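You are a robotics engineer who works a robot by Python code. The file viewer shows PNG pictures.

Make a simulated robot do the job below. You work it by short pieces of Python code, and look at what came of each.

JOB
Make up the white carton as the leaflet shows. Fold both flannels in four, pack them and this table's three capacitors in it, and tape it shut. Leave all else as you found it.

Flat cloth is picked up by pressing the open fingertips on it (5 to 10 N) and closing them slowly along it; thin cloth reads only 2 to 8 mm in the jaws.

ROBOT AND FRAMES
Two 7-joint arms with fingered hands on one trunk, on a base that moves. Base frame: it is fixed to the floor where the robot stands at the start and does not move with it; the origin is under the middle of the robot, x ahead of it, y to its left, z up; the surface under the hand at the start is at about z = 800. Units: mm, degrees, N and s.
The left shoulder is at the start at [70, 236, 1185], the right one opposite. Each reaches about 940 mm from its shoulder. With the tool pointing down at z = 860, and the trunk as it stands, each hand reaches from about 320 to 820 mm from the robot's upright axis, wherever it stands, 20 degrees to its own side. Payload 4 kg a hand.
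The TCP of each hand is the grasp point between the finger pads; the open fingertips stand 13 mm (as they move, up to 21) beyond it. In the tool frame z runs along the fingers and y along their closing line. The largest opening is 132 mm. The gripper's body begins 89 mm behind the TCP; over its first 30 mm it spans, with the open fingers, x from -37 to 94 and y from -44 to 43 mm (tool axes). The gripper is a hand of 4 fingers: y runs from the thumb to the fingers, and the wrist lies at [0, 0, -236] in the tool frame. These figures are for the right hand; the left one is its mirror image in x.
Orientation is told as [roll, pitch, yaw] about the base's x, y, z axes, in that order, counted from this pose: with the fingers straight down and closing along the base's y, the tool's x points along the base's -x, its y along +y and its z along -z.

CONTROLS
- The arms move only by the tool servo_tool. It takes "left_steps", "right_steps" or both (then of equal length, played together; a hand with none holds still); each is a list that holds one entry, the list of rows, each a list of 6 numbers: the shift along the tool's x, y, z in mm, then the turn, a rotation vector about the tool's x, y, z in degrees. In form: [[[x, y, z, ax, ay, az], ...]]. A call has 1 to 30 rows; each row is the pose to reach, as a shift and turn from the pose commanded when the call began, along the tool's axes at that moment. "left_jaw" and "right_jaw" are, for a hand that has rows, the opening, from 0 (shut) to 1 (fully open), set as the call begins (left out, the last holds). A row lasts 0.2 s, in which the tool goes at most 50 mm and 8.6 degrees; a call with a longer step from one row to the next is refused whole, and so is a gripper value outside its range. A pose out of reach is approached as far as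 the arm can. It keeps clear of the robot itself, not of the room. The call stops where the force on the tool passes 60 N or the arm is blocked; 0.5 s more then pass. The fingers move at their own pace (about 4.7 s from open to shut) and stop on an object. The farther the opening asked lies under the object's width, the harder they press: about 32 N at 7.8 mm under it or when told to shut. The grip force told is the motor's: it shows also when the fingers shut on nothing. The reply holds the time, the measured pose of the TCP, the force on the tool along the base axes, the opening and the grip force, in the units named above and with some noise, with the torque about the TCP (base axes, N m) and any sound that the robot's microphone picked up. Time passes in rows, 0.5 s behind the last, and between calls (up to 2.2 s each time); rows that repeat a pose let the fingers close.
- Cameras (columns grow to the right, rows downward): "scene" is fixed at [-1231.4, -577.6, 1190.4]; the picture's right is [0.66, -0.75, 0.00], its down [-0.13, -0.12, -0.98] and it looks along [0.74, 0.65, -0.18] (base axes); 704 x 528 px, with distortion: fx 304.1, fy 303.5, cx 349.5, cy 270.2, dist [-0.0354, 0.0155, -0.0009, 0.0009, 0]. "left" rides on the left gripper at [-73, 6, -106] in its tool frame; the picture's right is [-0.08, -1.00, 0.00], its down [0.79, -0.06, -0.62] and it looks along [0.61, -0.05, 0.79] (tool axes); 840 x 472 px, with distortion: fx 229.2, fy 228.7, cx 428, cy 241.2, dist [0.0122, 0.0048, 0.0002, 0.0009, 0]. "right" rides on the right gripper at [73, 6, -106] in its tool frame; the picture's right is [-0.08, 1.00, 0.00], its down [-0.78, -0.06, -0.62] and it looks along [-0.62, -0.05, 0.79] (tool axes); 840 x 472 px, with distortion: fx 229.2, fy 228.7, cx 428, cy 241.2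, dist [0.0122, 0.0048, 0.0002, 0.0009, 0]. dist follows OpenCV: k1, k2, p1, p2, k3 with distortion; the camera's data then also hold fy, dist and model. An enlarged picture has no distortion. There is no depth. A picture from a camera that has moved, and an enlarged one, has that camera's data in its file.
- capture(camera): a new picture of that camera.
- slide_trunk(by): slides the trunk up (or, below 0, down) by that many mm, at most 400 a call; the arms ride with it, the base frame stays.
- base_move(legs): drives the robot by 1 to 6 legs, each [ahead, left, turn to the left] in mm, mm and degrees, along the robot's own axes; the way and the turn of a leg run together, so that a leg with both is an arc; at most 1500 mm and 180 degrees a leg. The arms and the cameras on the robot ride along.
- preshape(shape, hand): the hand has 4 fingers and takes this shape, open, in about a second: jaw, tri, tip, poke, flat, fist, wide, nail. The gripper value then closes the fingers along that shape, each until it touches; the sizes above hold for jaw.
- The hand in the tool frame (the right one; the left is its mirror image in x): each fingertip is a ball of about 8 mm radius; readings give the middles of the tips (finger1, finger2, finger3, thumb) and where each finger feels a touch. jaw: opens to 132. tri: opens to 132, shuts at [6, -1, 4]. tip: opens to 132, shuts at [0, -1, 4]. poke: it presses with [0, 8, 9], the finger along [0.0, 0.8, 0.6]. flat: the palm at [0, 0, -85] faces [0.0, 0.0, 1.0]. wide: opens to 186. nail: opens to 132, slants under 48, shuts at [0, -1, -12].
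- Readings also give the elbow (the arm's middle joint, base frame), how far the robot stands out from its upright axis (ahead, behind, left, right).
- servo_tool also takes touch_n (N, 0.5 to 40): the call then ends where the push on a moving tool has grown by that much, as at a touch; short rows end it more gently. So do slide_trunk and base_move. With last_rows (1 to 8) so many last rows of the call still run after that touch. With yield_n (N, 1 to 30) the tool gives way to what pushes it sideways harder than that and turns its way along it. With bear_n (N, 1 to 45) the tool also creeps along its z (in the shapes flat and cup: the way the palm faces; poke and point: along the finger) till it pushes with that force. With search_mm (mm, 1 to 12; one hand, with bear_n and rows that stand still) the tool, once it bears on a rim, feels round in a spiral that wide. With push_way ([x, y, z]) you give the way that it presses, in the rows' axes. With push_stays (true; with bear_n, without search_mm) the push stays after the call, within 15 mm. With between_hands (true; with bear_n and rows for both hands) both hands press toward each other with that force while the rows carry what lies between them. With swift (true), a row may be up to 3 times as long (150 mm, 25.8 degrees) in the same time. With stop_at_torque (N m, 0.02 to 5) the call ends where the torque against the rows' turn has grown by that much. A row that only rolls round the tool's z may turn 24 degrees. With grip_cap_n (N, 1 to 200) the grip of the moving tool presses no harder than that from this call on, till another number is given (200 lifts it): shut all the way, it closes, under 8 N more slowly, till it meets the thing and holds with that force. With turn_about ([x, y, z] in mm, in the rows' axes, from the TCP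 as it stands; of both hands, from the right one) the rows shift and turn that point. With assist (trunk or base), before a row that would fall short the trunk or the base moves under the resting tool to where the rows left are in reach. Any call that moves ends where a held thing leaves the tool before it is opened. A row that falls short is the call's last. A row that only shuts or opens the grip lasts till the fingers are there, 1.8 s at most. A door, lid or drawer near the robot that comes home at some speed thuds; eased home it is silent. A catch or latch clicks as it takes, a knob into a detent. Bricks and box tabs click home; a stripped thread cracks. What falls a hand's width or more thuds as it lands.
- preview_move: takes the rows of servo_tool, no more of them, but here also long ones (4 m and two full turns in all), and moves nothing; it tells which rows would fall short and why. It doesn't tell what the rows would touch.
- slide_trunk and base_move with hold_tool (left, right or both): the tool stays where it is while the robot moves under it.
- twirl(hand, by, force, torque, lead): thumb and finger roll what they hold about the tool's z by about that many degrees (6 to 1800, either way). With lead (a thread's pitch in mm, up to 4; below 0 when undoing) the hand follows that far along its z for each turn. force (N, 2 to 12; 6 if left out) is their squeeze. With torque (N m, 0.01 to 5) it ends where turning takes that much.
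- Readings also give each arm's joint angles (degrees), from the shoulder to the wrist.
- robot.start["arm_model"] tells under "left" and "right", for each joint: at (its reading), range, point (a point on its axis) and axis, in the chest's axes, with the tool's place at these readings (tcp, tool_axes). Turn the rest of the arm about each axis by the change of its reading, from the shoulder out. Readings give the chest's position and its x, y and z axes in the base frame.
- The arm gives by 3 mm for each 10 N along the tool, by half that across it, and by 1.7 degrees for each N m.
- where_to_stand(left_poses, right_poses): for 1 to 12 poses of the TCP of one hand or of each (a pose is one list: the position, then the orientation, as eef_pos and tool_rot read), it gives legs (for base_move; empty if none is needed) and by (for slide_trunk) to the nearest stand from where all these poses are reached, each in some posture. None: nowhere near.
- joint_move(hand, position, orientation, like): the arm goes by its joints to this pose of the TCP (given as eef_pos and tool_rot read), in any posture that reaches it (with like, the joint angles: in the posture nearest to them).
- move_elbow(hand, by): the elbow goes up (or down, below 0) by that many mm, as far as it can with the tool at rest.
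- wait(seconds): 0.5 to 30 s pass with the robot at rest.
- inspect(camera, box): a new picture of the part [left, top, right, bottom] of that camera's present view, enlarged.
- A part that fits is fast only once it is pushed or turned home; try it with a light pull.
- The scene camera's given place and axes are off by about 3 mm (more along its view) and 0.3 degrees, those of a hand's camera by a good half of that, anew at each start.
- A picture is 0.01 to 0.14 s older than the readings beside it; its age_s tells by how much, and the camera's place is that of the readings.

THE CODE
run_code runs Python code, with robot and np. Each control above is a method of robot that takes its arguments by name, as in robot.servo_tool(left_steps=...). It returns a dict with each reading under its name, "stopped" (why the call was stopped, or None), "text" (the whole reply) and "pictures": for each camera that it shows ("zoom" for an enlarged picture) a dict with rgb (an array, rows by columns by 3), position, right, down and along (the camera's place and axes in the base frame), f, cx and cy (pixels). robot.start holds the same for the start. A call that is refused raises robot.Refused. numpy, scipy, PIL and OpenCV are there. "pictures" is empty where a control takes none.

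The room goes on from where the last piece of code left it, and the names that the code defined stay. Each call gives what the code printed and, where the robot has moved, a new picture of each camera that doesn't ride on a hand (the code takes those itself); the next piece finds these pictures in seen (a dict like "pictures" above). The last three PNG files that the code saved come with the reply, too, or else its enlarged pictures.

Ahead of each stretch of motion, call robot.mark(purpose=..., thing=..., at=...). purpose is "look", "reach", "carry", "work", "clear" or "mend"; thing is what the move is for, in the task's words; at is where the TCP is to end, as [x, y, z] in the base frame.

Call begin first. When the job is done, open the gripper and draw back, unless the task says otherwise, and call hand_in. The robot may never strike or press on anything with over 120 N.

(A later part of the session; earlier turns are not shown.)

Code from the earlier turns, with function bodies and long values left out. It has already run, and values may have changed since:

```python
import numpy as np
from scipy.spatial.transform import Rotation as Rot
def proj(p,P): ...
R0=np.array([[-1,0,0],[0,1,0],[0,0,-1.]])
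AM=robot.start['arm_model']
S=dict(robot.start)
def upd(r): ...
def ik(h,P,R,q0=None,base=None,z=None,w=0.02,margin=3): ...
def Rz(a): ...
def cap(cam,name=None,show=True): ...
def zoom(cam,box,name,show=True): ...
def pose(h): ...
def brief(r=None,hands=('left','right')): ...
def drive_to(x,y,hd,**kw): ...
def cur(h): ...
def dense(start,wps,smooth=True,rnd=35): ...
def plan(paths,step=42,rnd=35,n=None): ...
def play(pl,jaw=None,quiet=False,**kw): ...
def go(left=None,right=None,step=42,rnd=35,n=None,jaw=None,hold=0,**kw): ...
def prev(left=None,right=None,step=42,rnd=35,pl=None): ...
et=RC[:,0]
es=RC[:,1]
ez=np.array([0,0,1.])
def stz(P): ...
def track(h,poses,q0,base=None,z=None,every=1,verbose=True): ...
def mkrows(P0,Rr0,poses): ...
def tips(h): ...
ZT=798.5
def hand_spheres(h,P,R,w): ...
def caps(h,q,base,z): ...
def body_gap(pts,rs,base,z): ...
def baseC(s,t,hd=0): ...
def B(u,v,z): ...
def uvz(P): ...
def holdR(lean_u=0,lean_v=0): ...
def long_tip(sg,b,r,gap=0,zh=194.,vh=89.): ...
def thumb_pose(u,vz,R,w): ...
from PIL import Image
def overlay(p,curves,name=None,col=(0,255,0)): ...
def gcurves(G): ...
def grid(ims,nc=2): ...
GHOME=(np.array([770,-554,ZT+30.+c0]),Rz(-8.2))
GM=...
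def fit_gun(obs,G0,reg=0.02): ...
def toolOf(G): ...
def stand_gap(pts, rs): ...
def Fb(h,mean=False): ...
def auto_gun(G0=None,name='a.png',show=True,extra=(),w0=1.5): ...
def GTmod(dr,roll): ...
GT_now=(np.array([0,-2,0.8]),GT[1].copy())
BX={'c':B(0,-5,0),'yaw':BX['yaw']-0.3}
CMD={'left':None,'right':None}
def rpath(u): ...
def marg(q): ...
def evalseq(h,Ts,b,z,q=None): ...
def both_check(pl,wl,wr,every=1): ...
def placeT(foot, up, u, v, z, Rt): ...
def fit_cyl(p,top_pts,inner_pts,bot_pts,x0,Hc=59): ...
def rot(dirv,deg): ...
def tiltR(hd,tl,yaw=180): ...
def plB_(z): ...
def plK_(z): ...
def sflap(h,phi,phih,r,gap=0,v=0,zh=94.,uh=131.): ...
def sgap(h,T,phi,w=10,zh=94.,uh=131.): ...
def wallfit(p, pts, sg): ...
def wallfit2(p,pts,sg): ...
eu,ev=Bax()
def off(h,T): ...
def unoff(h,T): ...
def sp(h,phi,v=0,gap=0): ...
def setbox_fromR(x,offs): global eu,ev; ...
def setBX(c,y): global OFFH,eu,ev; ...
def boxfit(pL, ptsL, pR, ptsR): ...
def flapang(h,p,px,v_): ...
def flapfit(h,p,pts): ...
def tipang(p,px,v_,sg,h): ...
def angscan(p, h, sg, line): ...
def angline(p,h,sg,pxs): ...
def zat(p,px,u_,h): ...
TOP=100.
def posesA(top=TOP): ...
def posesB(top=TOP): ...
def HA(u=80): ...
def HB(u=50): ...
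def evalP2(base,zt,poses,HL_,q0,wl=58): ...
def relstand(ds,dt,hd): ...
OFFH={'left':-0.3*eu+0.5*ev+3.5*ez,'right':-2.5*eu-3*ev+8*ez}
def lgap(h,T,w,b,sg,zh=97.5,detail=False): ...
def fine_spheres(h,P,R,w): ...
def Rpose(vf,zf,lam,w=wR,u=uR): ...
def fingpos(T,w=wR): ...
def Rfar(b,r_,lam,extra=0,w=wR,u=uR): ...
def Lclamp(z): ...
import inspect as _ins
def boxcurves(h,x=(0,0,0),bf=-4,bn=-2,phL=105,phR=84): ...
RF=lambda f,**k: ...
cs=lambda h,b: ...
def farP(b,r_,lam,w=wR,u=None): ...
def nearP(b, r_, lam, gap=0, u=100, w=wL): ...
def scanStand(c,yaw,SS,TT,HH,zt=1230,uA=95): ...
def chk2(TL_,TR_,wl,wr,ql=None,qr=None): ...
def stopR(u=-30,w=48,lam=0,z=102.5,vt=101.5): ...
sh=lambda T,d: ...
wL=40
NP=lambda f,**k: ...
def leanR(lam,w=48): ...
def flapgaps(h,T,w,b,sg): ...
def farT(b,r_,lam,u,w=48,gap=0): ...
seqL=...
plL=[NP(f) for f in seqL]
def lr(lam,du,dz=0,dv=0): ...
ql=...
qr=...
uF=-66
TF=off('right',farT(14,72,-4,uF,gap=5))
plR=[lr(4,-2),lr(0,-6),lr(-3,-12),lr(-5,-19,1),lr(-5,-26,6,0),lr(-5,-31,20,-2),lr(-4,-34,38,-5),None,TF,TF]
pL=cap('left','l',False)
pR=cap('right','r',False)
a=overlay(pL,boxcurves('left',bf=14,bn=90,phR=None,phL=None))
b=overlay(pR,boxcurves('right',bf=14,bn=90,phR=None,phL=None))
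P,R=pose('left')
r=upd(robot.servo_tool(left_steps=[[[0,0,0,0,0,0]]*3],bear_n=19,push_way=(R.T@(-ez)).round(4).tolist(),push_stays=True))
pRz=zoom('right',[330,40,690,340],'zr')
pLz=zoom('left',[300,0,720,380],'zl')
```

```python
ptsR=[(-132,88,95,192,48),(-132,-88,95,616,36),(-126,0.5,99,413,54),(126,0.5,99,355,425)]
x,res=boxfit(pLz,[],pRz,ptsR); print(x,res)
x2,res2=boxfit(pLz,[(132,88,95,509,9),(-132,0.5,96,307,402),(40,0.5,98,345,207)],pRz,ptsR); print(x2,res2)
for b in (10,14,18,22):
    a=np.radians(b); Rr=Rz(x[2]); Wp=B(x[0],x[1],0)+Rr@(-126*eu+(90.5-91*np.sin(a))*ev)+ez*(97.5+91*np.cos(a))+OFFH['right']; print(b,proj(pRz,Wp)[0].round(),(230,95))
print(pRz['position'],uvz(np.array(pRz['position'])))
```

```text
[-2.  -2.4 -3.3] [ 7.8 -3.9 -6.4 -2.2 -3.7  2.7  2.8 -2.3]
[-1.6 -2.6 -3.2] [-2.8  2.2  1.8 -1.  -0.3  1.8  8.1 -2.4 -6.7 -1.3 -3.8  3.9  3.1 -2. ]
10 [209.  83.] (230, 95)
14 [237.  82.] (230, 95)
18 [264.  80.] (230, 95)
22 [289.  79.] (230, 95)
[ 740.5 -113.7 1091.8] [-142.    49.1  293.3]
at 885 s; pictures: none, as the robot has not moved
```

```python
setBX(B(-1.8,-2.5,0),BX['yaw']-3.2); print(stz(BX['c']),BX['yaw'])
print([uvz(t-OFFH['left']).round(1) for t in tips('left')])
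uF=-66
W=[off('right',farT(b,r_,lam,uF,w=47)) for b,r_,lam in [(14,71,-4),(25,67,-3),(40,62,-2),(55,58,-1),(70,54,-1),(82,52,-1),(89,52,-1)]]
pl=plan({'right':W},n=13,rnd=8)
for T in pl['right'][::3]+pl['right'][-1:]: print(uvz(unoff('right',T)[0]).round(),chk2(pose('left'),T,40,47)['gap'],end='; ')
robot.mark(purpose='work',thing='far long flap of the carton',at=W[-1][0].round().tolist())
r=play(pl); brief(hands=['left'])
print(uvz(unoff('right',pose('right'))[0]),Fb('right'),Fb('left'))
pL=cap('left','l',False); pR=cap('right','r',False)
a=overlay(pL,boxcurves('left',bf=90,bn=90,phR=None,phL=None)); b=overlay(pR,boxcurves('right',bf=90,bn=90,phR=None,phL=None))
Image.fromarray(grid([a,b])).save('o1.png')
z=zoom('scene',[435,215,535,295],'z')
```

```text
[277.5  53.3   0. ] 23.400000000000002
[array([ 42.5, -50.8, 107.8]), array([ 19.7, -49.6, 107.9]), array([ -3.6, -49.4, 108.1]), array([ 22.2,  -5.5, 141.4])]
[-62.  58. 177.] 53; [-66.  41. 170.] 48; [-66.  22. 153.] 41; [-66.  10. 130.] 37; [-66.   5. 113.] 29; [-66.   5. 113.] 29; t 888.1 stopped=None base=[125.4, -349.3, 39.9] chestz=1240.6
 R P[664.5, -65.0, 923.1] rpy[0.7, 0.1, 106.3] F[0.9, 0.3, 6.2] M[0.15, -0.01, 0.02] w46.4 g0.1 q[106, 20, -118, 82, -70, 18, -4]
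  >> left_touch: [[-23.6, 32.5, 11.7], [0.1, 33.6, 12.3], [23.1, 33.1, 11.4], -] | right_touch: [-, -, -, [2.5, -35.9, 14.5]] | right joints allow a turn about the tool's z of: [180.0, -180.0] | stops so far: 1, the hardest at 85 N
t 888.1 stopped=None base=[125.4, -349.3, 39.9] chestz=1240.6
 L P[611.0, 12.6, 930.4] rpy[-35.4, 0.2, 109.7] F[4.0, 1.4, 19.9] M[-0.15, 0.25, 0.02] w40.4 g0.2 q[107, 11, -120, 103, -48, -23, -21]
[-66.7   2.9 116.6] (array([0. , 0.9, 6.2]), array([-0.1,  0.1,  0. ])) (array([ 0.2,  4.2, 19.9]), array([ 0.3, -0.1,  0. ]))
at 888 s; pictures: scene, o1.png, z.png
```

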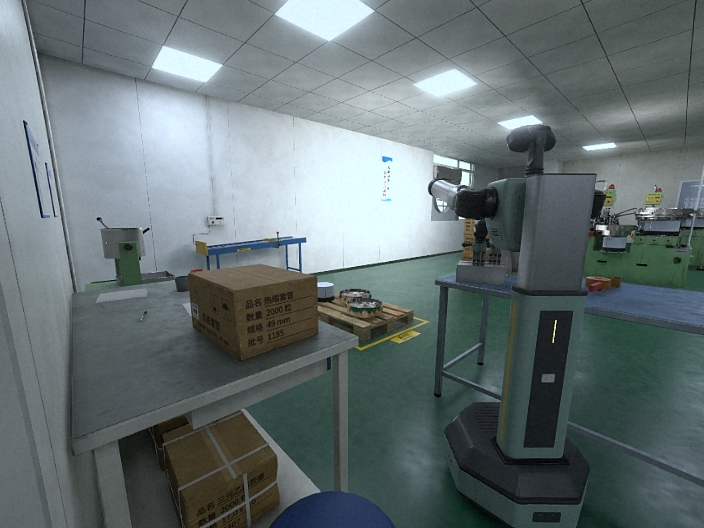

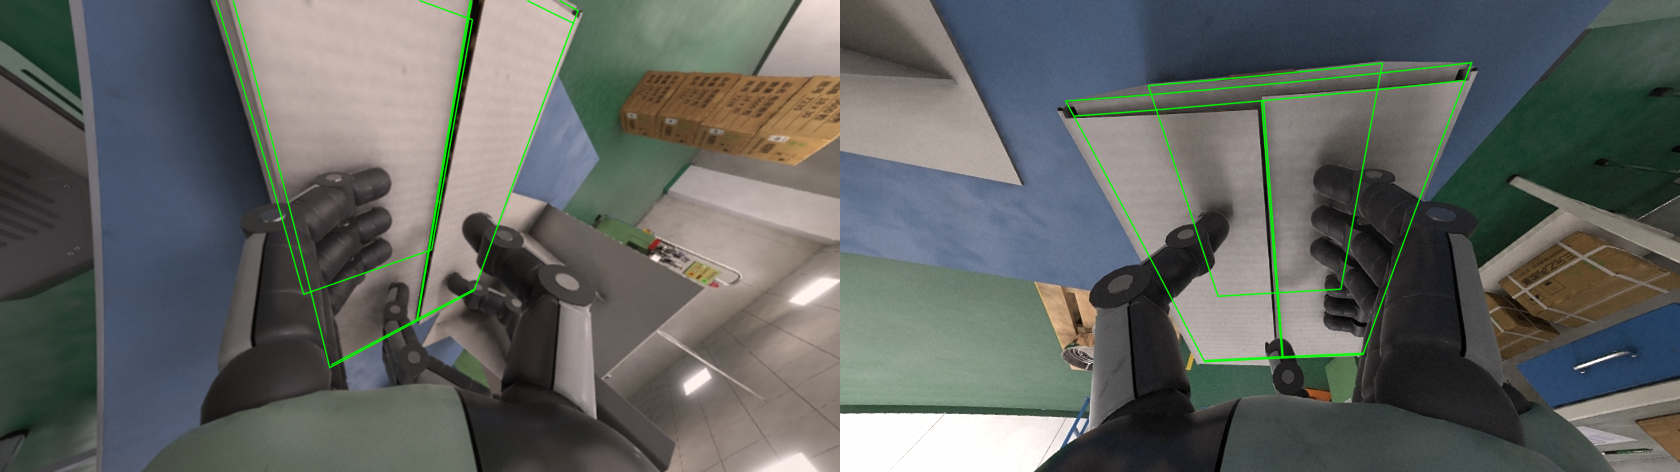

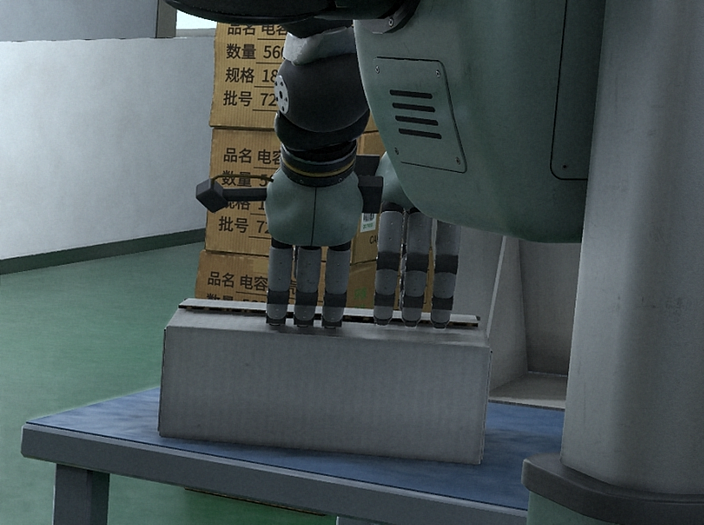

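```python
PL,RL=pose('left'); PR,RR=cur('right')
uH=95; wH=52
TH=off('left',(B(uH,1,113.5),holdR(0,-0.8)))
mid1=(PL+ez*9+eu*6,RL); mid2=(TH[0]+ez*12-eu*12,TH[1])
pl=plan({'left':[mid1,mid2,TH],'right':[(PR-ez*3.5,RR)]},n=8,rnd=12)
pl['right']=[(PR-ez*3.5*min(1,(i+1)/2),RR) for i in range(8)]
for T in pl['left']:
    Ta=unoff('left',T); print(uvz(Ta[0]).round(),flapgaps('left',Ta,46,90,-1)[1],flapgaps('left',Ta,46,88,1)[2],chk2(T,pl['right'][-1],46,47)['gap'],end=' ; ')
robot.mark(purpose='reach',thing='long flaps of the carton (to hold them shut)',at=TH[0].round().tolist())
r=play(pl,jaw={'left':wH/132})
print(uvz(unoff('left',pose('left'))[0]),Fb('left'),uvz(unoff('right',pose('right'))[0]),Fb('right'))
pL=cap('left','l',False); pR=cap('right','r',False)
a=overlay(pL,boxcurves('left',bf=90,bn=90,phR=None,phL=None)); b=overlay(pR,boxcurves('right',bf=90,bn=90,phR=None,phL=None))
Image.fromarray(grid([a,b])).save('o1.png')
```

```text
[ 28. -29. 136.] 7.0 40.8 31 ; [ 36. -25. 135.] 8.2 37.9 36 ; [ 46. -20. 133.] 8.8 32.7 32 ; [ 56. -14. 131.] 9.6 27.4 25 ; [ 65.  -9. 129.] 10.5 22.1 20 ; [ 75.  -3. 127.] 11.6 16.7 21 ; [ 86.   1. 122.] 9.0 9.2 29 ; [ 95.   1. 114.] 0.6 0.5 37 ; t 890.3 stopped=None base=[125.4, -349.5, 39.9] chestz=1240.7
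 L P[618.0, 87.1, 917.2] rpy[0.3, 0.2, 106.3] F[-2.6, -9.6, 24.8] M[-0.32, 0.81, 0.24] w52.4 g0.1 q[103, -8, -131, 49, -64, 37, -53]
 R P[663.7, -67.3, 919.5] rpy[0.8, 0.0, 106.3] F[-0.8, -0.9, 5.8] M[0.13, 0.0, -0.01] w48.4 g0.0 q[105, 19, -118, 82, -70, 18, -4]
  >> left_touch: [[-25.2, 35.9, 14.4], [-2.4, 33.9, 13.5], [21.5, 35.2, 14.2], [-3.5, -39.6, 13.6]] | right_touch: [-, -, -, [2.4, -39.3, 14.7]] | left joints allow a turn about the tool's z of: [130.0, -240.0] | right joints allow a turn about the tool's z of: [180.0, -180.0] | stops so far: 1, the hardest at 85 N
[ 90.1  -3.  115.2] (array([-8.5, -5.2, 24.8]), array([ 0.9, -0.1,  0.2])) [-68.7   1.4 113. ] (array([-0.6, -1. ,  5.8]), array([-0. ,  0.1, -0. ]))
at 890 s; pictures: scene, o1.png
```

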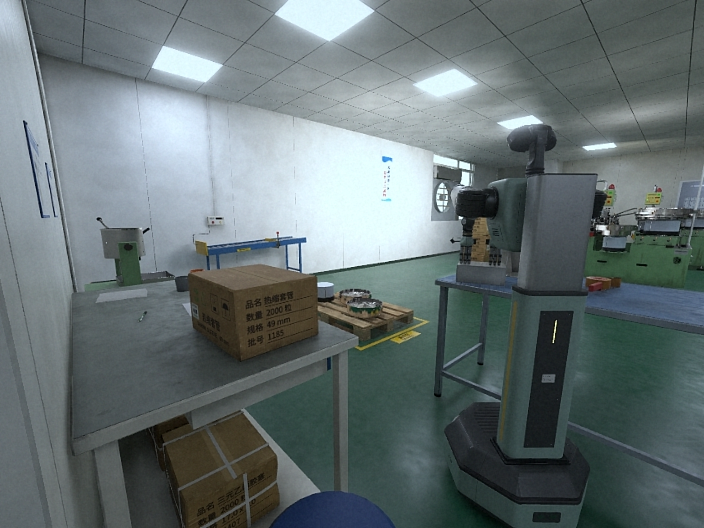

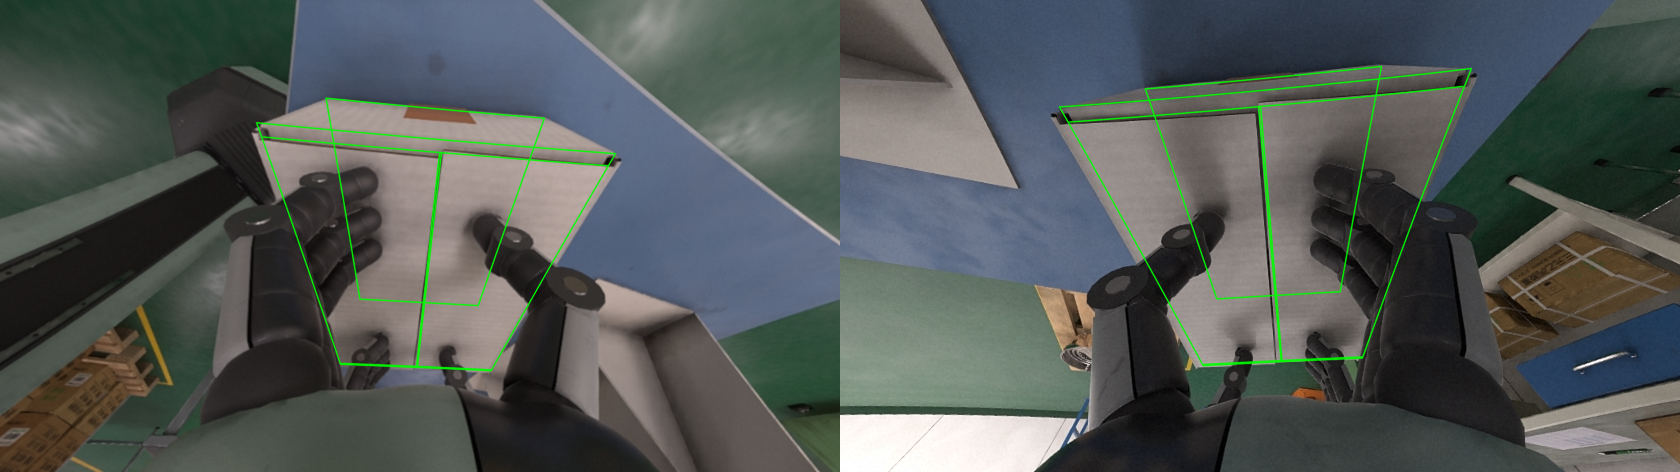

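```python
print('L',[uvz(t-OFFH['left']).round(1) for t in tips('left')])
print('R',[uvz(t-OFFH['right']).round(1) for t in tips('right')])
print(S['left_fingertips'],S['right_fingertips'])
GT=(np.array([-3,-1,0.]),GTmod(5,0)[1])
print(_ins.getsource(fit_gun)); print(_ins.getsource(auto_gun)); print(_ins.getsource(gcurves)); print(GHOME, GT_now, R0)
pz=zoom('right',[440,330,560,410],'zr')
```

```text
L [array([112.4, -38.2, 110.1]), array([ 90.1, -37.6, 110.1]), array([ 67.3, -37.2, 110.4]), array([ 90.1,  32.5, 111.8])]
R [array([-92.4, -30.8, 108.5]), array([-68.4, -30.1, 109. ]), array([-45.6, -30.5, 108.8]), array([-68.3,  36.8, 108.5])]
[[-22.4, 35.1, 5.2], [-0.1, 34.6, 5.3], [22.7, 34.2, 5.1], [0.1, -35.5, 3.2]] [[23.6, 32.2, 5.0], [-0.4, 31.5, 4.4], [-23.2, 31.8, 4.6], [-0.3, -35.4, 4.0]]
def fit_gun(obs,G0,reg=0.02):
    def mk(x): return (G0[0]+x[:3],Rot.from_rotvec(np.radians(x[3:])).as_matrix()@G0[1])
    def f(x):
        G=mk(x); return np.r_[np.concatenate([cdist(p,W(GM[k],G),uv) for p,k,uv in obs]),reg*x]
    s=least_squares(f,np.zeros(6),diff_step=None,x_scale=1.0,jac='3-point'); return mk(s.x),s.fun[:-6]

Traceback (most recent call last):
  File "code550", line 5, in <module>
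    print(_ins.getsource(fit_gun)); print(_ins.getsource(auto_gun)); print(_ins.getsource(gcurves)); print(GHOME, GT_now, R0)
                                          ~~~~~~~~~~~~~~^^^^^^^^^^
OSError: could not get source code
at 890 s; pictures: none, as the robot has not moved
```

```python
P,R=pose('left')
T2=(P-eu*4-ev*2.5+ez*1.5,Rot.from_rotvec(eu*np.radians(4)).as_matrix()@R)
rows=mkrows(P,R,[((P+T2[0])/2,Rot.from_rotvec(eu*np.radians(2)).as_matrix()@R),T2,T2])
robot.mark(purpose='work',thing='long flaps of the carton (hold shut)',at=P.round().tolist())
r=upd(robot.servo_tool(left_steps=[rows],bear_n=17,push_stays=True)); CMD['left']=None; brief(r)
print(uvz(unoff('left',pose('left'))[0]),Fb('left'),Fb('right'))
print('L',[uvz(t-OFFH['left']).round(1) for t in tips('left')])
print(GHOME, GT_now, R0)
print([k for k in GM.keys()])
import types
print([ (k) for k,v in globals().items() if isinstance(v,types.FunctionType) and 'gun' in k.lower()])
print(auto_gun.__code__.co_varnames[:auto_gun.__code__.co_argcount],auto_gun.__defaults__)
```

```text
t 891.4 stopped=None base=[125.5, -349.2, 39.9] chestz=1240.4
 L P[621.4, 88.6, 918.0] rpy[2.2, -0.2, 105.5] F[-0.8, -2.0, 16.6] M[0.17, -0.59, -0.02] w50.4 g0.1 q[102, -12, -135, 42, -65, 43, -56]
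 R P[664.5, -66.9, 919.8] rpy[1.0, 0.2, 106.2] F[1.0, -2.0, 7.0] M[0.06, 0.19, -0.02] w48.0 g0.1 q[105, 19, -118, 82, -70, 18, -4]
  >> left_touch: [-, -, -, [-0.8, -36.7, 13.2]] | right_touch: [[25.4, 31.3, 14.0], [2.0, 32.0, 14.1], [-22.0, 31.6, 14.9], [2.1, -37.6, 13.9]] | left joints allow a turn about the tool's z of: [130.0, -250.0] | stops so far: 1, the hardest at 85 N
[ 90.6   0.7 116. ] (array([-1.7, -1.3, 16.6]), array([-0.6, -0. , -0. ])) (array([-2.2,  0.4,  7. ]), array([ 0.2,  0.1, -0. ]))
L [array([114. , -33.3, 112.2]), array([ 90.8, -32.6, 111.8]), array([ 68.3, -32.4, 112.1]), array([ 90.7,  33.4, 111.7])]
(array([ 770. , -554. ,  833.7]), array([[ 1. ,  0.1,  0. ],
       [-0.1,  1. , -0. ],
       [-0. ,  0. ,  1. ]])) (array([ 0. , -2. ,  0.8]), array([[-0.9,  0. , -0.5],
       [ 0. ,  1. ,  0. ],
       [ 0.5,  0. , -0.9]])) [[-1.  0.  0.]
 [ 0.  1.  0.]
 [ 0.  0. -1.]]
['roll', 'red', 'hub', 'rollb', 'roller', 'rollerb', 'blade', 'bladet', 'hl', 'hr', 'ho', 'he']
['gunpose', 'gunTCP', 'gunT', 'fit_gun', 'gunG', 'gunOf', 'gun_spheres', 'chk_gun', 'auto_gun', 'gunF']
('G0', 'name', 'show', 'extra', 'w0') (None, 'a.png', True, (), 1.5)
at 891 s; pictures: scene
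```

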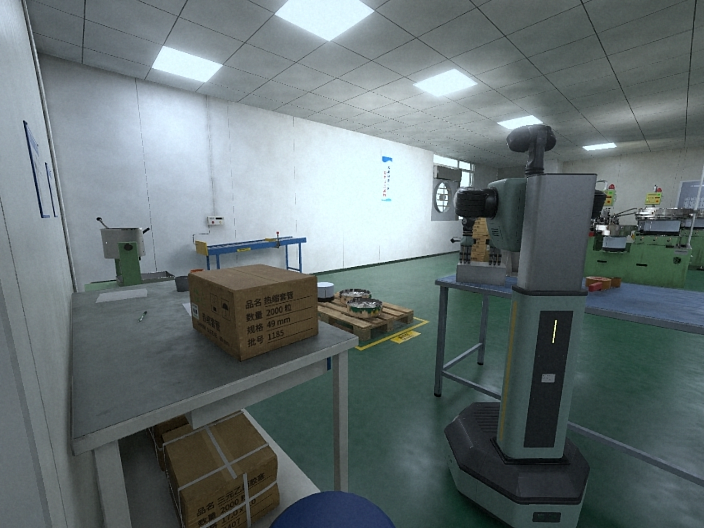

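```python
P,R=pose('left')
T2=(P,Rot.from_rotvec(-eu*np.radians(2.3)).as_matrix()@R)
rows=mkrows(P,R,[T2,T2])
r=upd(robot.servo_tool(left_steps=[rows],bear_n=17,push_stays=True)); CMD['left']=None; brief(r,hands=['left'])
print(uvz(unoff('left',pose('left'))[0]),Fb('left'),Fb('right'))
print('L',[uvz(t-OFFH['left']).round(1) for t in tips('left')])
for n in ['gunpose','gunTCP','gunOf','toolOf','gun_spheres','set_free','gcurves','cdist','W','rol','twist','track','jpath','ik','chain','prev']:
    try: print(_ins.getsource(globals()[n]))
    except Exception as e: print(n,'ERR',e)
```

```text
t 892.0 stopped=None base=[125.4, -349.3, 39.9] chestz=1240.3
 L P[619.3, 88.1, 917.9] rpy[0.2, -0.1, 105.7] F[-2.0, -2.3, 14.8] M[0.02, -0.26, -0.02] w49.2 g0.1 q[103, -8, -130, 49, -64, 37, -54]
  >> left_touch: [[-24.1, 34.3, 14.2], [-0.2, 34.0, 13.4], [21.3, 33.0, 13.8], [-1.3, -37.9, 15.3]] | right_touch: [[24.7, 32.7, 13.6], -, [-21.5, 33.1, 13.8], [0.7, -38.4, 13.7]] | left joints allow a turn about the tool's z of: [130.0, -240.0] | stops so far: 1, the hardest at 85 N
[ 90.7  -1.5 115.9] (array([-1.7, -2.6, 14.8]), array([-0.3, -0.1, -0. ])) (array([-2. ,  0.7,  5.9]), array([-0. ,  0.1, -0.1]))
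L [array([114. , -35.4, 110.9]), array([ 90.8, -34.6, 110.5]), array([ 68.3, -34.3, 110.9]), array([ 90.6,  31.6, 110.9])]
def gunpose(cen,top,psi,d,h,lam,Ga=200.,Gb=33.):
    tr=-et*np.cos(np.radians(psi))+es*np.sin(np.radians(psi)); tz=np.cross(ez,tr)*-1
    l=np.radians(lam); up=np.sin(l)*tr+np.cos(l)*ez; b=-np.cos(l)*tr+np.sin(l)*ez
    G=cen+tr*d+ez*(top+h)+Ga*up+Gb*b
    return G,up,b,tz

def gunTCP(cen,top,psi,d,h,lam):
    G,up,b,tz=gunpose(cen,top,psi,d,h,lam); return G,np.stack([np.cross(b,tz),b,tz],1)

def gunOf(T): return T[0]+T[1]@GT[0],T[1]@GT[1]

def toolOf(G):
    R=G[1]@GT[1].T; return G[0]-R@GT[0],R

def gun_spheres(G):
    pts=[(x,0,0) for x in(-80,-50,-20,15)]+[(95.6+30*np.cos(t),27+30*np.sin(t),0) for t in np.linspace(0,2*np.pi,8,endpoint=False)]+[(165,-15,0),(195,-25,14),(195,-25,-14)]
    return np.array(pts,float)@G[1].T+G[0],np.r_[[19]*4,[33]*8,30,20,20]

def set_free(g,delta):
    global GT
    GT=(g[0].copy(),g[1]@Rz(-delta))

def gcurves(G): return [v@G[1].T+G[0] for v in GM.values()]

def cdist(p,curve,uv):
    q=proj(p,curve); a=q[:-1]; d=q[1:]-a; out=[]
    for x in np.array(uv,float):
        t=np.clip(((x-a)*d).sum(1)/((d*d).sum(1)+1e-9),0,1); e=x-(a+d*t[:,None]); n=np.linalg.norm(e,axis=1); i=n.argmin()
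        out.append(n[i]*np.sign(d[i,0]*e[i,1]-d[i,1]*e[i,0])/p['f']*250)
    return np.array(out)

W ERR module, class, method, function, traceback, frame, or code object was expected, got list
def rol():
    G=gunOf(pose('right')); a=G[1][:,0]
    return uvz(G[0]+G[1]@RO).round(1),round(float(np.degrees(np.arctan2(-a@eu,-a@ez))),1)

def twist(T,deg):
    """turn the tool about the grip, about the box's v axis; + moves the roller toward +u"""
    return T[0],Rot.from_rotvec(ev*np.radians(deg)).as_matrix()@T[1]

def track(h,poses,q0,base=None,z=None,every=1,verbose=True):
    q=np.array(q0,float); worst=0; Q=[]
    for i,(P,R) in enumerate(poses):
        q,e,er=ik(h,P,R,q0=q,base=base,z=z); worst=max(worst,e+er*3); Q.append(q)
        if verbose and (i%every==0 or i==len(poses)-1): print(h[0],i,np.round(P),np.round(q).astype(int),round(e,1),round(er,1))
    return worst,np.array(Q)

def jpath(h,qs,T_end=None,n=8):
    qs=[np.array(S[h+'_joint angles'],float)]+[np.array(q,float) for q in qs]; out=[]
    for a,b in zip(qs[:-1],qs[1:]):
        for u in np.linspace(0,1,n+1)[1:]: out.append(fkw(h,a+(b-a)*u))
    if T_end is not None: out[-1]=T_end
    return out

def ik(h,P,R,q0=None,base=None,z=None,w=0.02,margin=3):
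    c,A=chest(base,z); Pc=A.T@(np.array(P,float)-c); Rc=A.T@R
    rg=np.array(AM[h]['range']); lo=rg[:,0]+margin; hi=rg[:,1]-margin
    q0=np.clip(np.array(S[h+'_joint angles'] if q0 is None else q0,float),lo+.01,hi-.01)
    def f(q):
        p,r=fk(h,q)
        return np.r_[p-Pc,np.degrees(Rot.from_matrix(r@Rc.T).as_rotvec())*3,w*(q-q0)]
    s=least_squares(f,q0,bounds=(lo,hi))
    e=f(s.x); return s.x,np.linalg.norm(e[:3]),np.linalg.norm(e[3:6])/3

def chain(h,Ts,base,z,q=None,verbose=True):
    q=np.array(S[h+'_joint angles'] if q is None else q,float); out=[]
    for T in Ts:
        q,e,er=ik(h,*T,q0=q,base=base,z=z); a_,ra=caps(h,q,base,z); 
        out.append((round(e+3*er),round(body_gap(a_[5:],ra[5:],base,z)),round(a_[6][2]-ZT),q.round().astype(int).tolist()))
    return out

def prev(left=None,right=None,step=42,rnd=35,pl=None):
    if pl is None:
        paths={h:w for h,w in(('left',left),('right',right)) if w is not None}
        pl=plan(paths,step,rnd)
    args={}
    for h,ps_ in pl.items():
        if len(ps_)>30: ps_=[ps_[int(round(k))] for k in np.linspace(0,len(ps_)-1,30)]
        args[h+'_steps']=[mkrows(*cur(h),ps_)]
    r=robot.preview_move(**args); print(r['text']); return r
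at 892 s; pictures: scene
```

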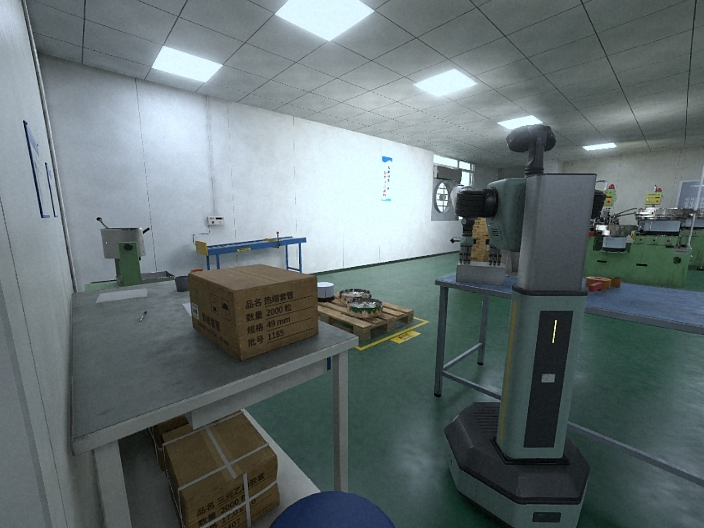

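```python
W=lambda v,G: v@G[1].T+G[0]
print(AM['right']['range'])
he=np.array([674,-532.]); hub=np.array([867,-558.])
# gun frame on the table: handle end at a=-95, hub at (95.6,27)
ang=np.degrees(np.arctan2(*(hub-he)[::-1]))-np.degrees(np.arctan2(27,190.6)); print(ang)
Gg=(np.r_[hub,ZT+35.2]-Rz(ang)@np.array([95.6,27,0]),Rz(ang)); print(Gg[0],stz(Gg[0]))
Tg=(np.r_[Gg[0][:2],ZT+34],Rz(ang)@R0)
b0=S['robot x, y, heading']; z0=S['chest position'][2]
rng=np.random.default_rng(0); sols=[]
rg=np.array(AM['right']['range'])
for i in range(40):
    q,e,er=ik('right',*Tg,q0=rng.uniform(rg[:,0],rg[:,1]),w=0.002)
    if e+3*er<1:
        a_,ra=caps('right',q,b0,z0); sols.append((q.round().astype(int).tolist(),round(marg(q)),round(body_gap(a_[5:],ra[5:],b0,z0))))
for s_ in sorted(sols): print(s_)
PR,RR=pose('right')
pl=plan({'right':[(PR+ez*70-eu*20,RR),(Tg[0]+ez*190+es*120-et*60,Rz(ang+30)@R0),(Tg[0]+ez*110,Tg[1]),Tg]})
w_,Q=track('right',pl['right'],S['right_joint angles'],every=3)
prev(pl=pl)
```

```text
[[-66.0, 170.0], [-23.0, 147.0], [-147.0, 147.0], [2.0, 144.0], [-84.0, 84.0], [-115.0, 115.0], [-172.0, 172.0]]
-15.735166609679693
[ 767.7 -558.1  833.7] [-262.2  245.2   35.2]
([-63, 87, 47, 99, -74, -4, 63], 3, 327)
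([-49, 144, -35, 106, 7, 17, 100], 3, 247)
([-36, 129, -26, 105, -19, 16, 87], 18, 278)
([-33, 84, 21, 98, -79, -7, 61], 5, 326)
([-23, 110, -17, 103, -47, 9, 74], 37, 312)
([-18, 105, -16, 102, -53, 7, 71], 31, 318)
([39, 92, -59, 100, -71, -2, 64], 13, 327)
([41, 92, -60, 100, -71, -2, 64], 13, 327)
([79, 92, -96, 100, -72, -3, 63], 12, 327)
([83, 6, 101, 98, 81, -8, 132], 3, 199)
([85, 92, -103, 99, -73, -3, 63], 11, 327)
([89, 7, 106, 99, 74, -4, 130], 10, 203)
([98, 92, -115, 99, -73, -3, 63], 11, 327)
([115, 92, -131, 99, -74, -4, 63], 10, 327)
([126, 30, 140, 105, 17, 16, 105], 7, 236)
([131, 35, 144, 106, 8, 17, 100], 3, 246)
([131, 35, 144, 106, 8, 17, 100], 3, 246)
([131, 35, 144, 106, 8, 17, 100], 3, 246)
r 0 [667. -68. 930.] [ 106   19 -118   81  -70   19   -5] 0.0 0.0
r 3 [ 677. -127.  993.] [ 113   30 -115   92  -77   20    5] 0.0 0.0
r 6 [ 689. -207. 1001.] [ 116   43 -114  103  -80   17   24] 0.0 0.0
r 9 [ 701. -287. 1009.] [ 124   55 -121  112  -81   17   40] 0.0 0.0
r 12 [ 713. -367. 1016.] [ 142   64 -139  116  -81   18   53] 0.0 0.0
r 15 [ 730. -449. 1011.] [ 143   71 -144  111  -81   14   64] 48.3 1.6
r 18 [ 761. -539.  954.] [ 135   81 -144   96  -81    8   63] 61.0 3.1
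r 21 [ 768. -558.  847.] [  85   93 -100  100  -75   -2   63] 0.0 0.0
r 22 [ 768. -558.  832.] [  84   92 -101   99  -73   -3   63] 0.0 0.0
right hand would fall short: row 15, 16, 17, 18, 19, 20, 21, 22, 23 (row 15: joint 3, 5 at its end (1 is at the shoulder); short by 19.0 mm and 5.0 degrees; another posture of the arm reaches the last pose; with assist the robot looks for a place from which the rows are in reach)
right fingertips at the last pose, as now bent (base frame): [[753.0, -523.0, 830.0], [775.0, -529.0, 830.0], [797.0, -535.0, 830.0], [757.0, -593.0, 831.0]]
at 892 s; pictures: scene
```

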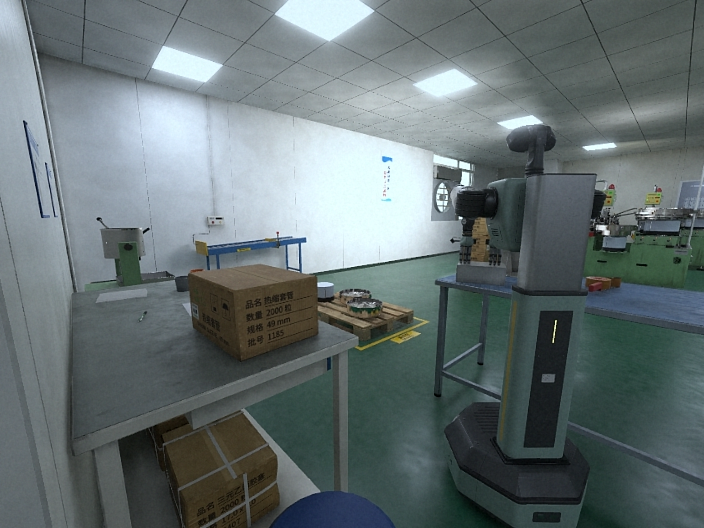

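```python
def Rx_(a): return Rot.from_rotvec([np.radians(a),0,0]).as_matrix()
def Ry_(a): return Rot.from_rotvec([0,np.radians(a),0]).as_matrix()
tt=np.linspace(0,2*np.pi,24,endpoint=False)
HULL=np.vstack([np.c_[206+14*np.cos(tt),-32+14*np.sin(tt),np.full(24,s_)] for s_ in(-33,33)]+[np.c_[95.6+53*np.cos(tt),27+53*np.sin(tt),np.full(24,s_)] for s_ in(-30,30)]+[[[-95,y_,s_] for y_ in(-11,11) for s_ in(-12,12)]])
for k_ in ('roller','rollerb','blade','roll','rollb','red'): print(k_,GM[k_].min(0).round(1),GM[k_].max(0).round(1))
PIV=np.array([208,-38,-33.])
def rollup(G0,phi,th,psi,lift=0,slide=np.zeros(3)):
    Rg=Rz(psi)@G0[1]@Ry_(th)@Rx_(phi); pv=G0[0]+G0[1]@PIV+slide; p=pv-Rg@PIV
    low=(HULL@Rg.T+p)[:,2].min(); low0=(HULL@G0[1].T+G0[0])[:,2].min(); p[2]+=low0-low+lift
    return p,Rg
GT=(np.array([0,0,-1.]),R0.copy())
RU=[(0,0,0),(12,3,-5),(30,9,-14),(50,17,-25),(70,26,-35),(85,35,-42)]
def inb(T,b_from,b_to):
    Rr=Rz(b_to[2]-b_from[2]); return np.r_[b_to[0],b_to[1],0]+Rr@(T[0]-np.r_[b_from[0],b_from[1],0]),Rr@T[1]
bB=S['robot x, y, heading']
PR,RR=pose('right'); Tl=(PR+ez*75-eu*25,Rz(-15)@RR)
for sP,tP,hP,zt in [(50,-440,5,1240),(100,-440,0,1240),(20,-440,10,1240),(50,-440,-8,1240)]:
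    bP=baseC(sP,tP,hP); print('stand',sP,tP,hP,zt)
    q,_,_=ik('right',*Tl,q0=S['right_joint angles'])
    T1=inb(Tl,bB,bP); print(' after drive',stz(T1[0]).round(),q.round())
    Ps,Rs,s_=dense(T1,[(Tg[0]+ez*120+es*40-et*20,Rz(8)@Tg[1]),Tg],rnd=40)
    idx=np.linspace(0,len(Ps)-1,10).round().astype(int)
    E,M,Gp,lo,q=evalseq('right',[(Ps[i],Rs[int(i)].as_matrix()) for i in idx],bP,zt,q); print(' reach',E,M,Gp,q.round())
    for f in RU[1:]:
        T=toolOf(rollup(Gg,*f)); q,e,er=ik('right',*T,q0=q,base=bP,z=zt,margin=5); a_,ra=caps('right',q,bP,zt); hs,hr_=hand_spheres('right',*T,20); A_=np.vstack([a_[3:],hs]); rA=np.r_[ra[3:],hr_]
        print('  ',f,stz(T[0]).round(),q.round().astype(int),round(e+3*er),'low',round((A_[:,2]-rA).min()-ZT),'st',round(stand_gap(A_,rA)))
    ql,e,er=ik('left',*pose('left'),q0=S['left_joint angles'],base=bP,z=zt); print(' left',ql.round(),round(e+3*er))
```

```text
roller [193.8 -44.3  25. ] [218.2 -19.9  25. ]
rollerb [193.8 -44.3 -27.5] [218.2 -19.9 -27.5]
blade [193.5  -6.2 -27. ] [193.5  -6.2  25. ]
roll [ 42.2 -26.2  24.2] [149.   80.6  24.2]
rollb [ 42.2 -26.2 -24.2] [149.   80.6 -24.2]
red [59.6 -8.8 24.5] [131.6  63.2  24.5]
stand 50 -440 5 1240
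 after drive [-50. 156. 196.] [ 112.   24. -114.   85.  -77.   22.    8.]
 reach 0 6 208 [  91.   31. -120.   51.  -68.   19.   37.]
   (12, 3, -5) [-253.  252.   54.] [  91   34 -116   46  -67   30   36] 0 low 37 st 135
   (30, 9, -14) [-239.  269.   85.] [  88   37 -109   39  -64   44   40] 0 low 63 st 129
   (50, 17, -25) [-229.  291.  117.] [ 76  48 -85  46 -56  44  53] 0 low 91 st 116
   (70, 26, -35) [-228.  313.  143.] [ 50  56 -55  62 -33  38  75] 0 low 110 st 109
   (85, 35, -42) [-235.  330.  163.] [ 31  53 -36  71 -14  30  88] 0 low 120 st 118
 left [ 119.   45. -132.  113.  -64.   11.   -8.] 0
stand 100 -440 0 1240
 after drive [-52. 145. 196.] [ 112.   24. -114.   85.  -77.   22.    8.]
 reach 0 6 208 [  89.   21. -126.   34.  -67.   29.   28.]
   (12, 3, -5) [-253.  252.   54.] [  89   21 -132   27  -62   49   31] 0 low 37 st 135
   (30, 9, -14) [-239.  269.   85.] [  87   24 -132   21  -50   68   46] 0 low 63 st 129
   (50, 17, -25) [-229.  291.  117.] [  81   27 -110   12  -53   72   49] 0 low 91 st 116
   (70, 26, -35) [-228.  313.  143.] [ 72  31 -62   7 -69  52  34] 0 low 110 st 109
   (85, 35, -42) [-235.  330.  163.] [ 57  29  28   7 -78  -8  12] 8 low 120 st 118
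 left [ 119.   46. -131.  119.  -64.    9.    1.] 0
stand 20 -440 10 1240
 after drive [-28. 162. 196.] [ 112.   24. -114.   85.  -77.   22.    8.]
 reach 0 5 208 [  93.   39. -119.   61.  -67.   15.   43.]
   (12, 3, -5) [-253.  252.   54.] [  92   43 -115   58  -65   24   42] 0 low 37 st 135
   (30, 9, -14) [-239.  269.   85.] [  88   49 -105   55  -60   37   48] 0 low 63 st 129
   (50, 17, -25) [-229.  291.  117.] [ 74  59 -86  61 -45  40  65] 0 low 91 st 116
   (70, 26, -35) [-228.  313.  143.] [ 50  66 -67  73 -14  36  89] 0 low 110 st 109
   (85, 35, -42) [-235.  330.  163.] [ 34  65 -56  79  10  26 104] 0 low 120 st 118
 left [ 116.   41. -130.  108.  -63.   13.  -14.] 0
stand 50 -440 -8 1240
 after drive [-182.  118.  196.] [ 112.   24. -114.   85.  -77.   22.    8.]
 reach 4 5 169 [  86.   -0. -142.   21.  -60.   45.   36.]
   (12, 3, -5) [-253.  252.   54.] [  88    4 -142   22  -52   57   45] 4 low 37 st 135
   (30, 9, -14) [-239.  269.   85.] [  85    9 -138   15  -36   72   63] 0 low 63 st 129
   (50, 17, -25) [-229.  291.  117.] [  80   12 -114    7  -42   73   62] 0 low 91 st 116
   (70, 26, -35) [-228.  313.  143.] [ 73  18 -62   7 -63  47  40] 0 low 110 st 109
   (85, 35, -42) [-235.  330.  163.] [ 60  16  20   7 -72  -7  11] 8 low 120 st 118
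 left [ 126.   68. -137.  123.  -73.    5.   -8.] 0
at 892 s; pictures: none, as the robot has not moved
```

```python
print(S['stands out'], stz(np.r_[bB[:2],ZT]))
GT=(np.array([-3,-1,0.]),GTmod(5,0)[1])
BXnow=(BX['c'].copy(),BX['yaw'])
def HA(u=91): return (B(u,0,TOP+16),holdR(0,0))
for zt in (1200,1240):
    o=scanStand(*BXnow,(380,420,460),(-540,-565),(-26,-32,-38),zt=zt,uA=91)
    print(zt)
    for k in o: print(k)
setBX(*BXnow)
```

```text
[730.0, 290.0, 300.0, 410.0] [-136.2 -418.3    0. ]
1200
(380, -540, -26, (0, 0, 146, 30, 141, 68), (0, 0, 15, 17, 198, 59))
(380, -540, -32, (0, 0, 145, 30, 141, 77), (7, 0, -17, 27, 198, 27))
(380, -540, -38, (0, 0, 147, 30, 141, 88), (18, 0, -30, 21, 198, 28))
(380, -565, -26, (0, 0, 158, 30, 141, 79), (0, 0, 38, -3, 198, 70))
(380, -565, -32, (0, 0, 158, 30, 141, 90), (9, 0, 10, 11, 198, 40))
(380, -565, -38, (0, 0, 165, 30, 141, 106), (22, 0, -14, 19, 198, 38))
(420, -540, -26, (0, 0, 162, 30, 141, 72), (0, 0, 24, 16, 198, 57))
(420, -540, -32, (0, 0, 159, 30, 141, 82), (0, 0, 20, 27, 198, 67))
(420, -540, -38, (0, 0, 164, 30, 141, 96), (0, 0, 4, 24, 198, 80))
(420, -565, -26, (0, 0, 173, 30, 141, 84), (0, 0, 49, -7, 198, 69))
(420, -565, -32, (0, 0, 174, 30, 141, 97), (0, 0, 44, 11, 198, 82))
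(420, -565, -38, (0, 0, 202, 30, 141, 140), (0, 0, 23, 23, 198, 78))
(460, -540, -26, (0, 0, 181, 30, 141, 80), (0, 0, 38, 10, 198, 50))
(460, -540, -32, (0, 0, 181, 30, 141, 92), (0, 0, 25, 26, 198, 65))
(460, -540, -38, (0, 0, 207, 30, 141, 133), (0, 0, 15, 27, 198, 108))
(460, -565, -26, (0, 0, 193, 30, 141, 93), (0, 0, 61, -15, 198, 68))
(460, -565, -32, (0, 0, 211, 30, 141, 125), (0, 0, 48, 7, 198, 100))
(460, -565, -38, (2, 0, 235, 30, 141, 180), (0, 0, 40, 22, 198, 150))
1240
(380, -540, -26, (0, 0, 127, 30, 141, 89), (0, 0, 9, 22, 198, 75))
(380, -540, -32, (0, 0, 127, 30, 141, 98), (0, 0, 1, 27, 198, 86))
(380, -540, -38, (0, 0, 132, 30, 141, 111), (5, 0, -31, 27, 198, 60))
(380, -565, -26, (0, 0, 140, 30, 141, 100), (0, 0, 35, 6, 198, 88))
(380, -565, -32, (0, 0, 143, 30, 141, 112), (0, 0, 13, 18, 198, 79))
(380, -565, -38, (0, 0, 162, 30, 141, 139), (11, 0, -13, 26, 198, 67))
(420, -540, -26, (0, 0, 145, 30, 141, 94), (0, 0, 21, 21, 198, 66))
(420, -540, -32, (0, 0, 145, 30, 141, 105), (0, 0, 12, 27, 198, 81))
(420, -540, -38, (0, 0, 160, 30, 141, 127), (0, 0, 2, 27, 198, 103))
(420, -565, -26, (0, 0, 159, 30, 141, 106), (0, 0, 47, 2, 198, 83))
(420, -565, -32, (0, 0, 168, 30, 141, 125), (0, 0, 37, 18, 198, 102))
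(420, -565, -38, (0, 0, 214, 30, 141, 182), (0, 0, 25, 27, 198, 136))
(460, -540, -26, (0, 0, 168, 30, 141, 103), (0, 0, 28, 17, 198, 55))
(460, -540, -32, (0, 0, 176, 30, 141, 121), (0, 0, 25, 27, 198, 78))
(460, -540, -38, (0, 0, 220, 30, 141, 182), (0, 0, 15, 27, 198, 150))
(460, -565, -26, (0, 0, 187, 30, 141, 121), (0, 0, 61, -7, 198, 78))
(460, -565, -32, (0, 0, 223, 30, 141, 174), (0, 0, 48, 14, 198, 142))
at 892 s; pictures: none, as the robot has not moved
```

```python
CMD['right']=None
PR,RR=pose('right'); Tl=(PR+ez*62-eu*25-ev*10,Rz(-20)@RR)
robot.mark(purpose='clear',thing='long flaps of the carton',at=Tl[0].round().tolist())
r=go(right=[(PR+ez*20,RR),Tl],n=4,rnd=12,jaw={'right':0.42})
print(Fb('left'))
bP=baseC(20,-442,10)
robot.mark(purpose='reach',thing='tape gun',at=Tg[0].round().tolist())
r=drive_to(*bP,hold_tool='left'); CMD['right']=None; CMD['left']=None; brief(r)
print(stz(np.r_[S['robot x, y, heading'][:2],ZT]),uvz(unoff('left',pose('left'))[0]),Fb('left'))
pL=cap('left','l',False); pR=cap('right','r')
overlay(pL,boxcurves('left',bf=90,bn=90,phR=None,phL=None),'o1.png')
```

```text
t 894.0 stopped=None base=[125.4, -349.3, 39.9] chestz=1240.3
 R P[663.3, -92.2, 978.1] rpy[1.0, 0.1, 86.1] F[0.9, -0.4, 0.7] M[0.07, 0.14, -0.02] w55.6 g0.2 q[113, 24, -117, 89, -73, 22, 17]
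  >> left_touch: [[-23.1, 35.3, 14.2], [-1.7, 34.7, 15.7], [21.6, 35.8, 14.2], [-0.9, -42.7, 13.4]] | right joints allow a turn about the tool's z of: [150.0, -200.0] | stops so far: 1, the hardest at 85 N
(array([-1.5, -3.5, 17.9]), array([ 0.1, -0.1,  0. ]))
t 900.0 stopped=None base=[123.7, -191.0, 2.8] chestz=1239.6
 L P[620.7, 85.9, 916.7] rpy[0.8, -0.4, 105.3] F[-2.1, 2.5, 15.8] M[0.17, -0.01, 0.09] w49.6 g0.5 q[111, 43, -122, 106, -70, 11, -16]
 R P[704.7, -313.0, 977.8] rpy[1.0, 0.2, 48.5] F[0.5, -0.8, 0.4] M[0.15, 0.07, -0.01] w55.6 g0.1 q[113, 24, -117, 89, -73, 22, 17]
  >> left_touch: [[-22.7, 34.3, 14.0], [0.1, 31.9, 13.3], [23.6, 33.2, 13.5], [0.1, -34.8, 12.5]] | stops so far: 1, the hardest at 85 N
[  20.6 -439.9    0. ] [ 88.2  -0.7 114.7] (array([ 3. , -1.3, 15.8]), array([-0.1,  0.2,  0.1]))
at 900 s; pictures: scene, r.png, o1.png
```

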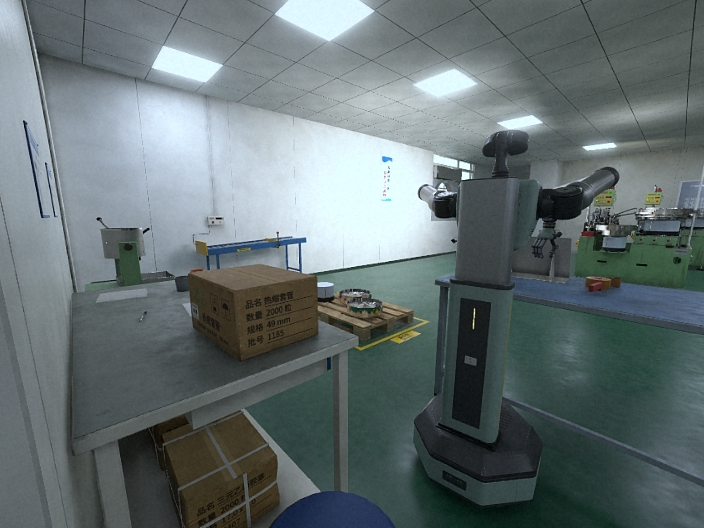

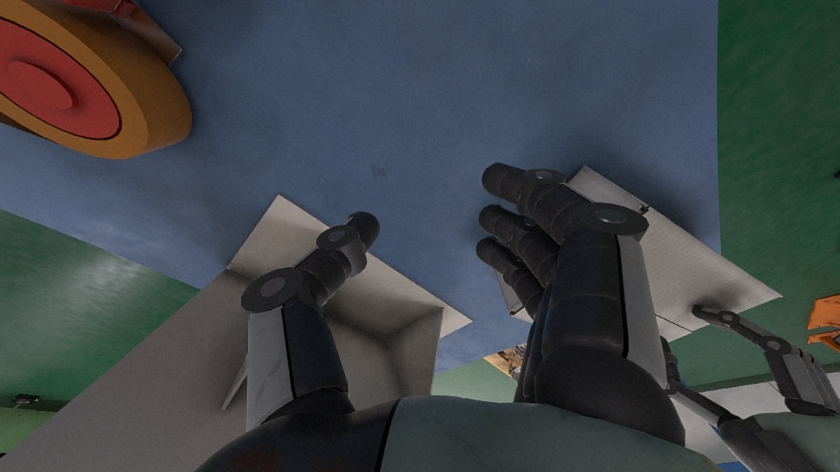

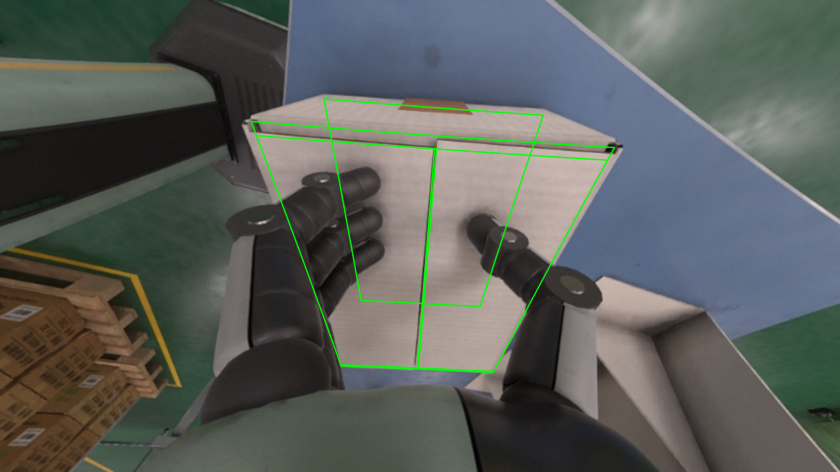

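```python
Thv=(Tg[0]+ez*85,Tg[1])
pl=plan({'right':[(Tg[0]+ez*125+es*70-et*35,Rz(16)@Tg[1]),Thv]},rnd=45)
prev(pl=pl)
robot.mark(purpose='reach',thing='tape gun',at=Tg[0].round().tolist())
r=play(pl,jaw={'right':0.42})
pR=cap('right','r',False); overlay(pR,gcurves(Gg),'o1.png')
```

```text
every row is in reach
right fingertips at the last pose, as now bent (base frame): [[755.0, -518.0, 913.0], [777.0, -524.0, 913.0], [799.0, -532.0, 913.0], [757.0, -596.0, 914.0]]
t 903.3 stopped=None base=[123.7, -191.1, 2.8] chestz=1240.1
 R P[766.7, -559.0, 917.5] rpy[0.1, -0.1, -15.7] F[0.7, -1.0, 0.4] M[0.17, 0.11, -0.01] w55.6 g0.1 q[106, 40, -124, 67, -72, 20, 45]
  >> left_touch: [[-23.1, 34.1, 14.0], [-0.1, 33.2, 14.2], [23.2, 32.6, 13.4], [-0.3, -35.4, 13.1]] | right joints allow a turn about the tool's z of: [130.0, -220.0] | stops so far: 1, the hardest at 85 N
at 903 s; pictures: scene, o1.png
```

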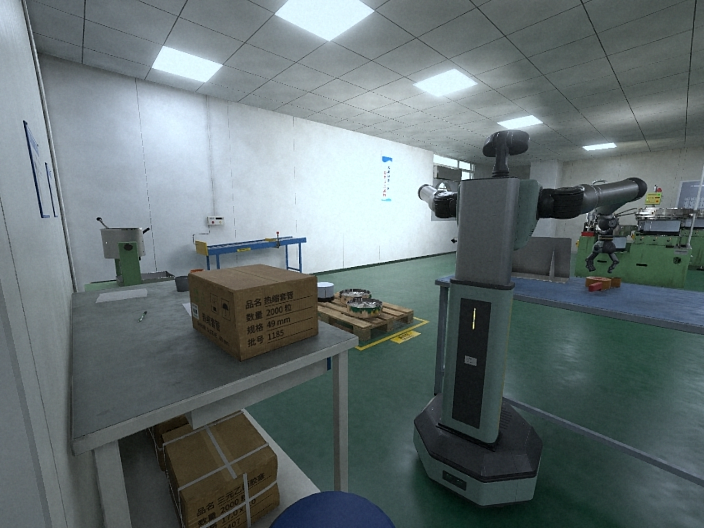

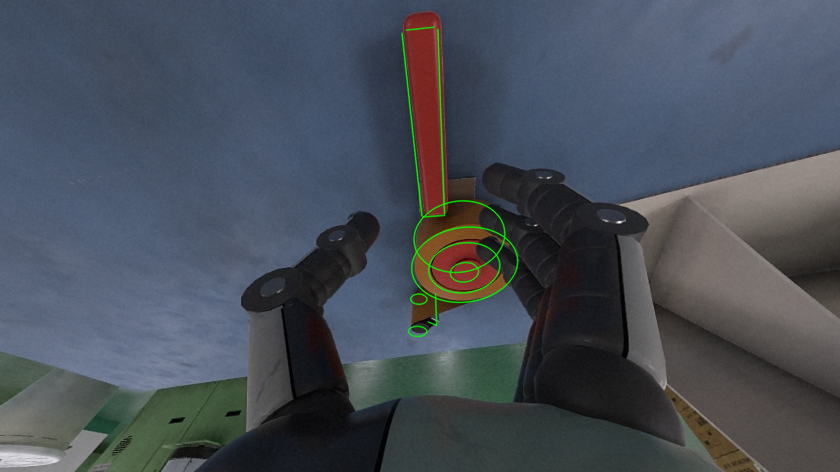

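```python
pz=zoom('right',[300,160,620,345],'zr',False); overlay(pz,gcurves(Gg),'o1.png')
pz2=zoom('right',[260,0,600,230],'zr2',False); overlay(pz2,gcurves(Gg),'o2.png')
for k_ in ('hl','hr','ho','he','hub'): print(k_,GM[k_].min(0).round(1),GM[k_].max(0).round(1))
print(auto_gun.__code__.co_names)
```

```text
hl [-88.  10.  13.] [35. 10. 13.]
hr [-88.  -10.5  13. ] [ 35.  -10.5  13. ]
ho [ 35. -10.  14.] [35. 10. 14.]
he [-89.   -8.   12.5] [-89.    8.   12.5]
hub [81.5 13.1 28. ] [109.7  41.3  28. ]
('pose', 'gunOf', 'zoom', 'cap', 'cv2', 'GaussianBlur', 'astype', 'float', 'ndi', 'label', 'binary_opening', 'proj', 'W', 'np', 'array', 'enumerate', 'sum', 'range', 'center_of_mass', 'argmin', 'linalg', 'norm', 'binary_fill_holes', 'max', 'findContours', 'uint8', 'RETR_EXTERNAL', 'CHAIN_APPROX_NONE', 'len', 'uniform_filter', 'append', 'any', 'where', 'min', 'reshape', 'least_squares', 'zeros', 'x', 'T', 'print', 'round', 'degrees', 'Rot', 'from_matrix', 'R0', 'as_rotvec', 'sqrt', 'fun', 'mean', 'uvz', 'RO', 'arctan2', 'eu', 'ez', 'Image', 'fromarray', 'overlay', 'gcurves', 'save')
at 903 s; pictures: o1.png, o2.png
```

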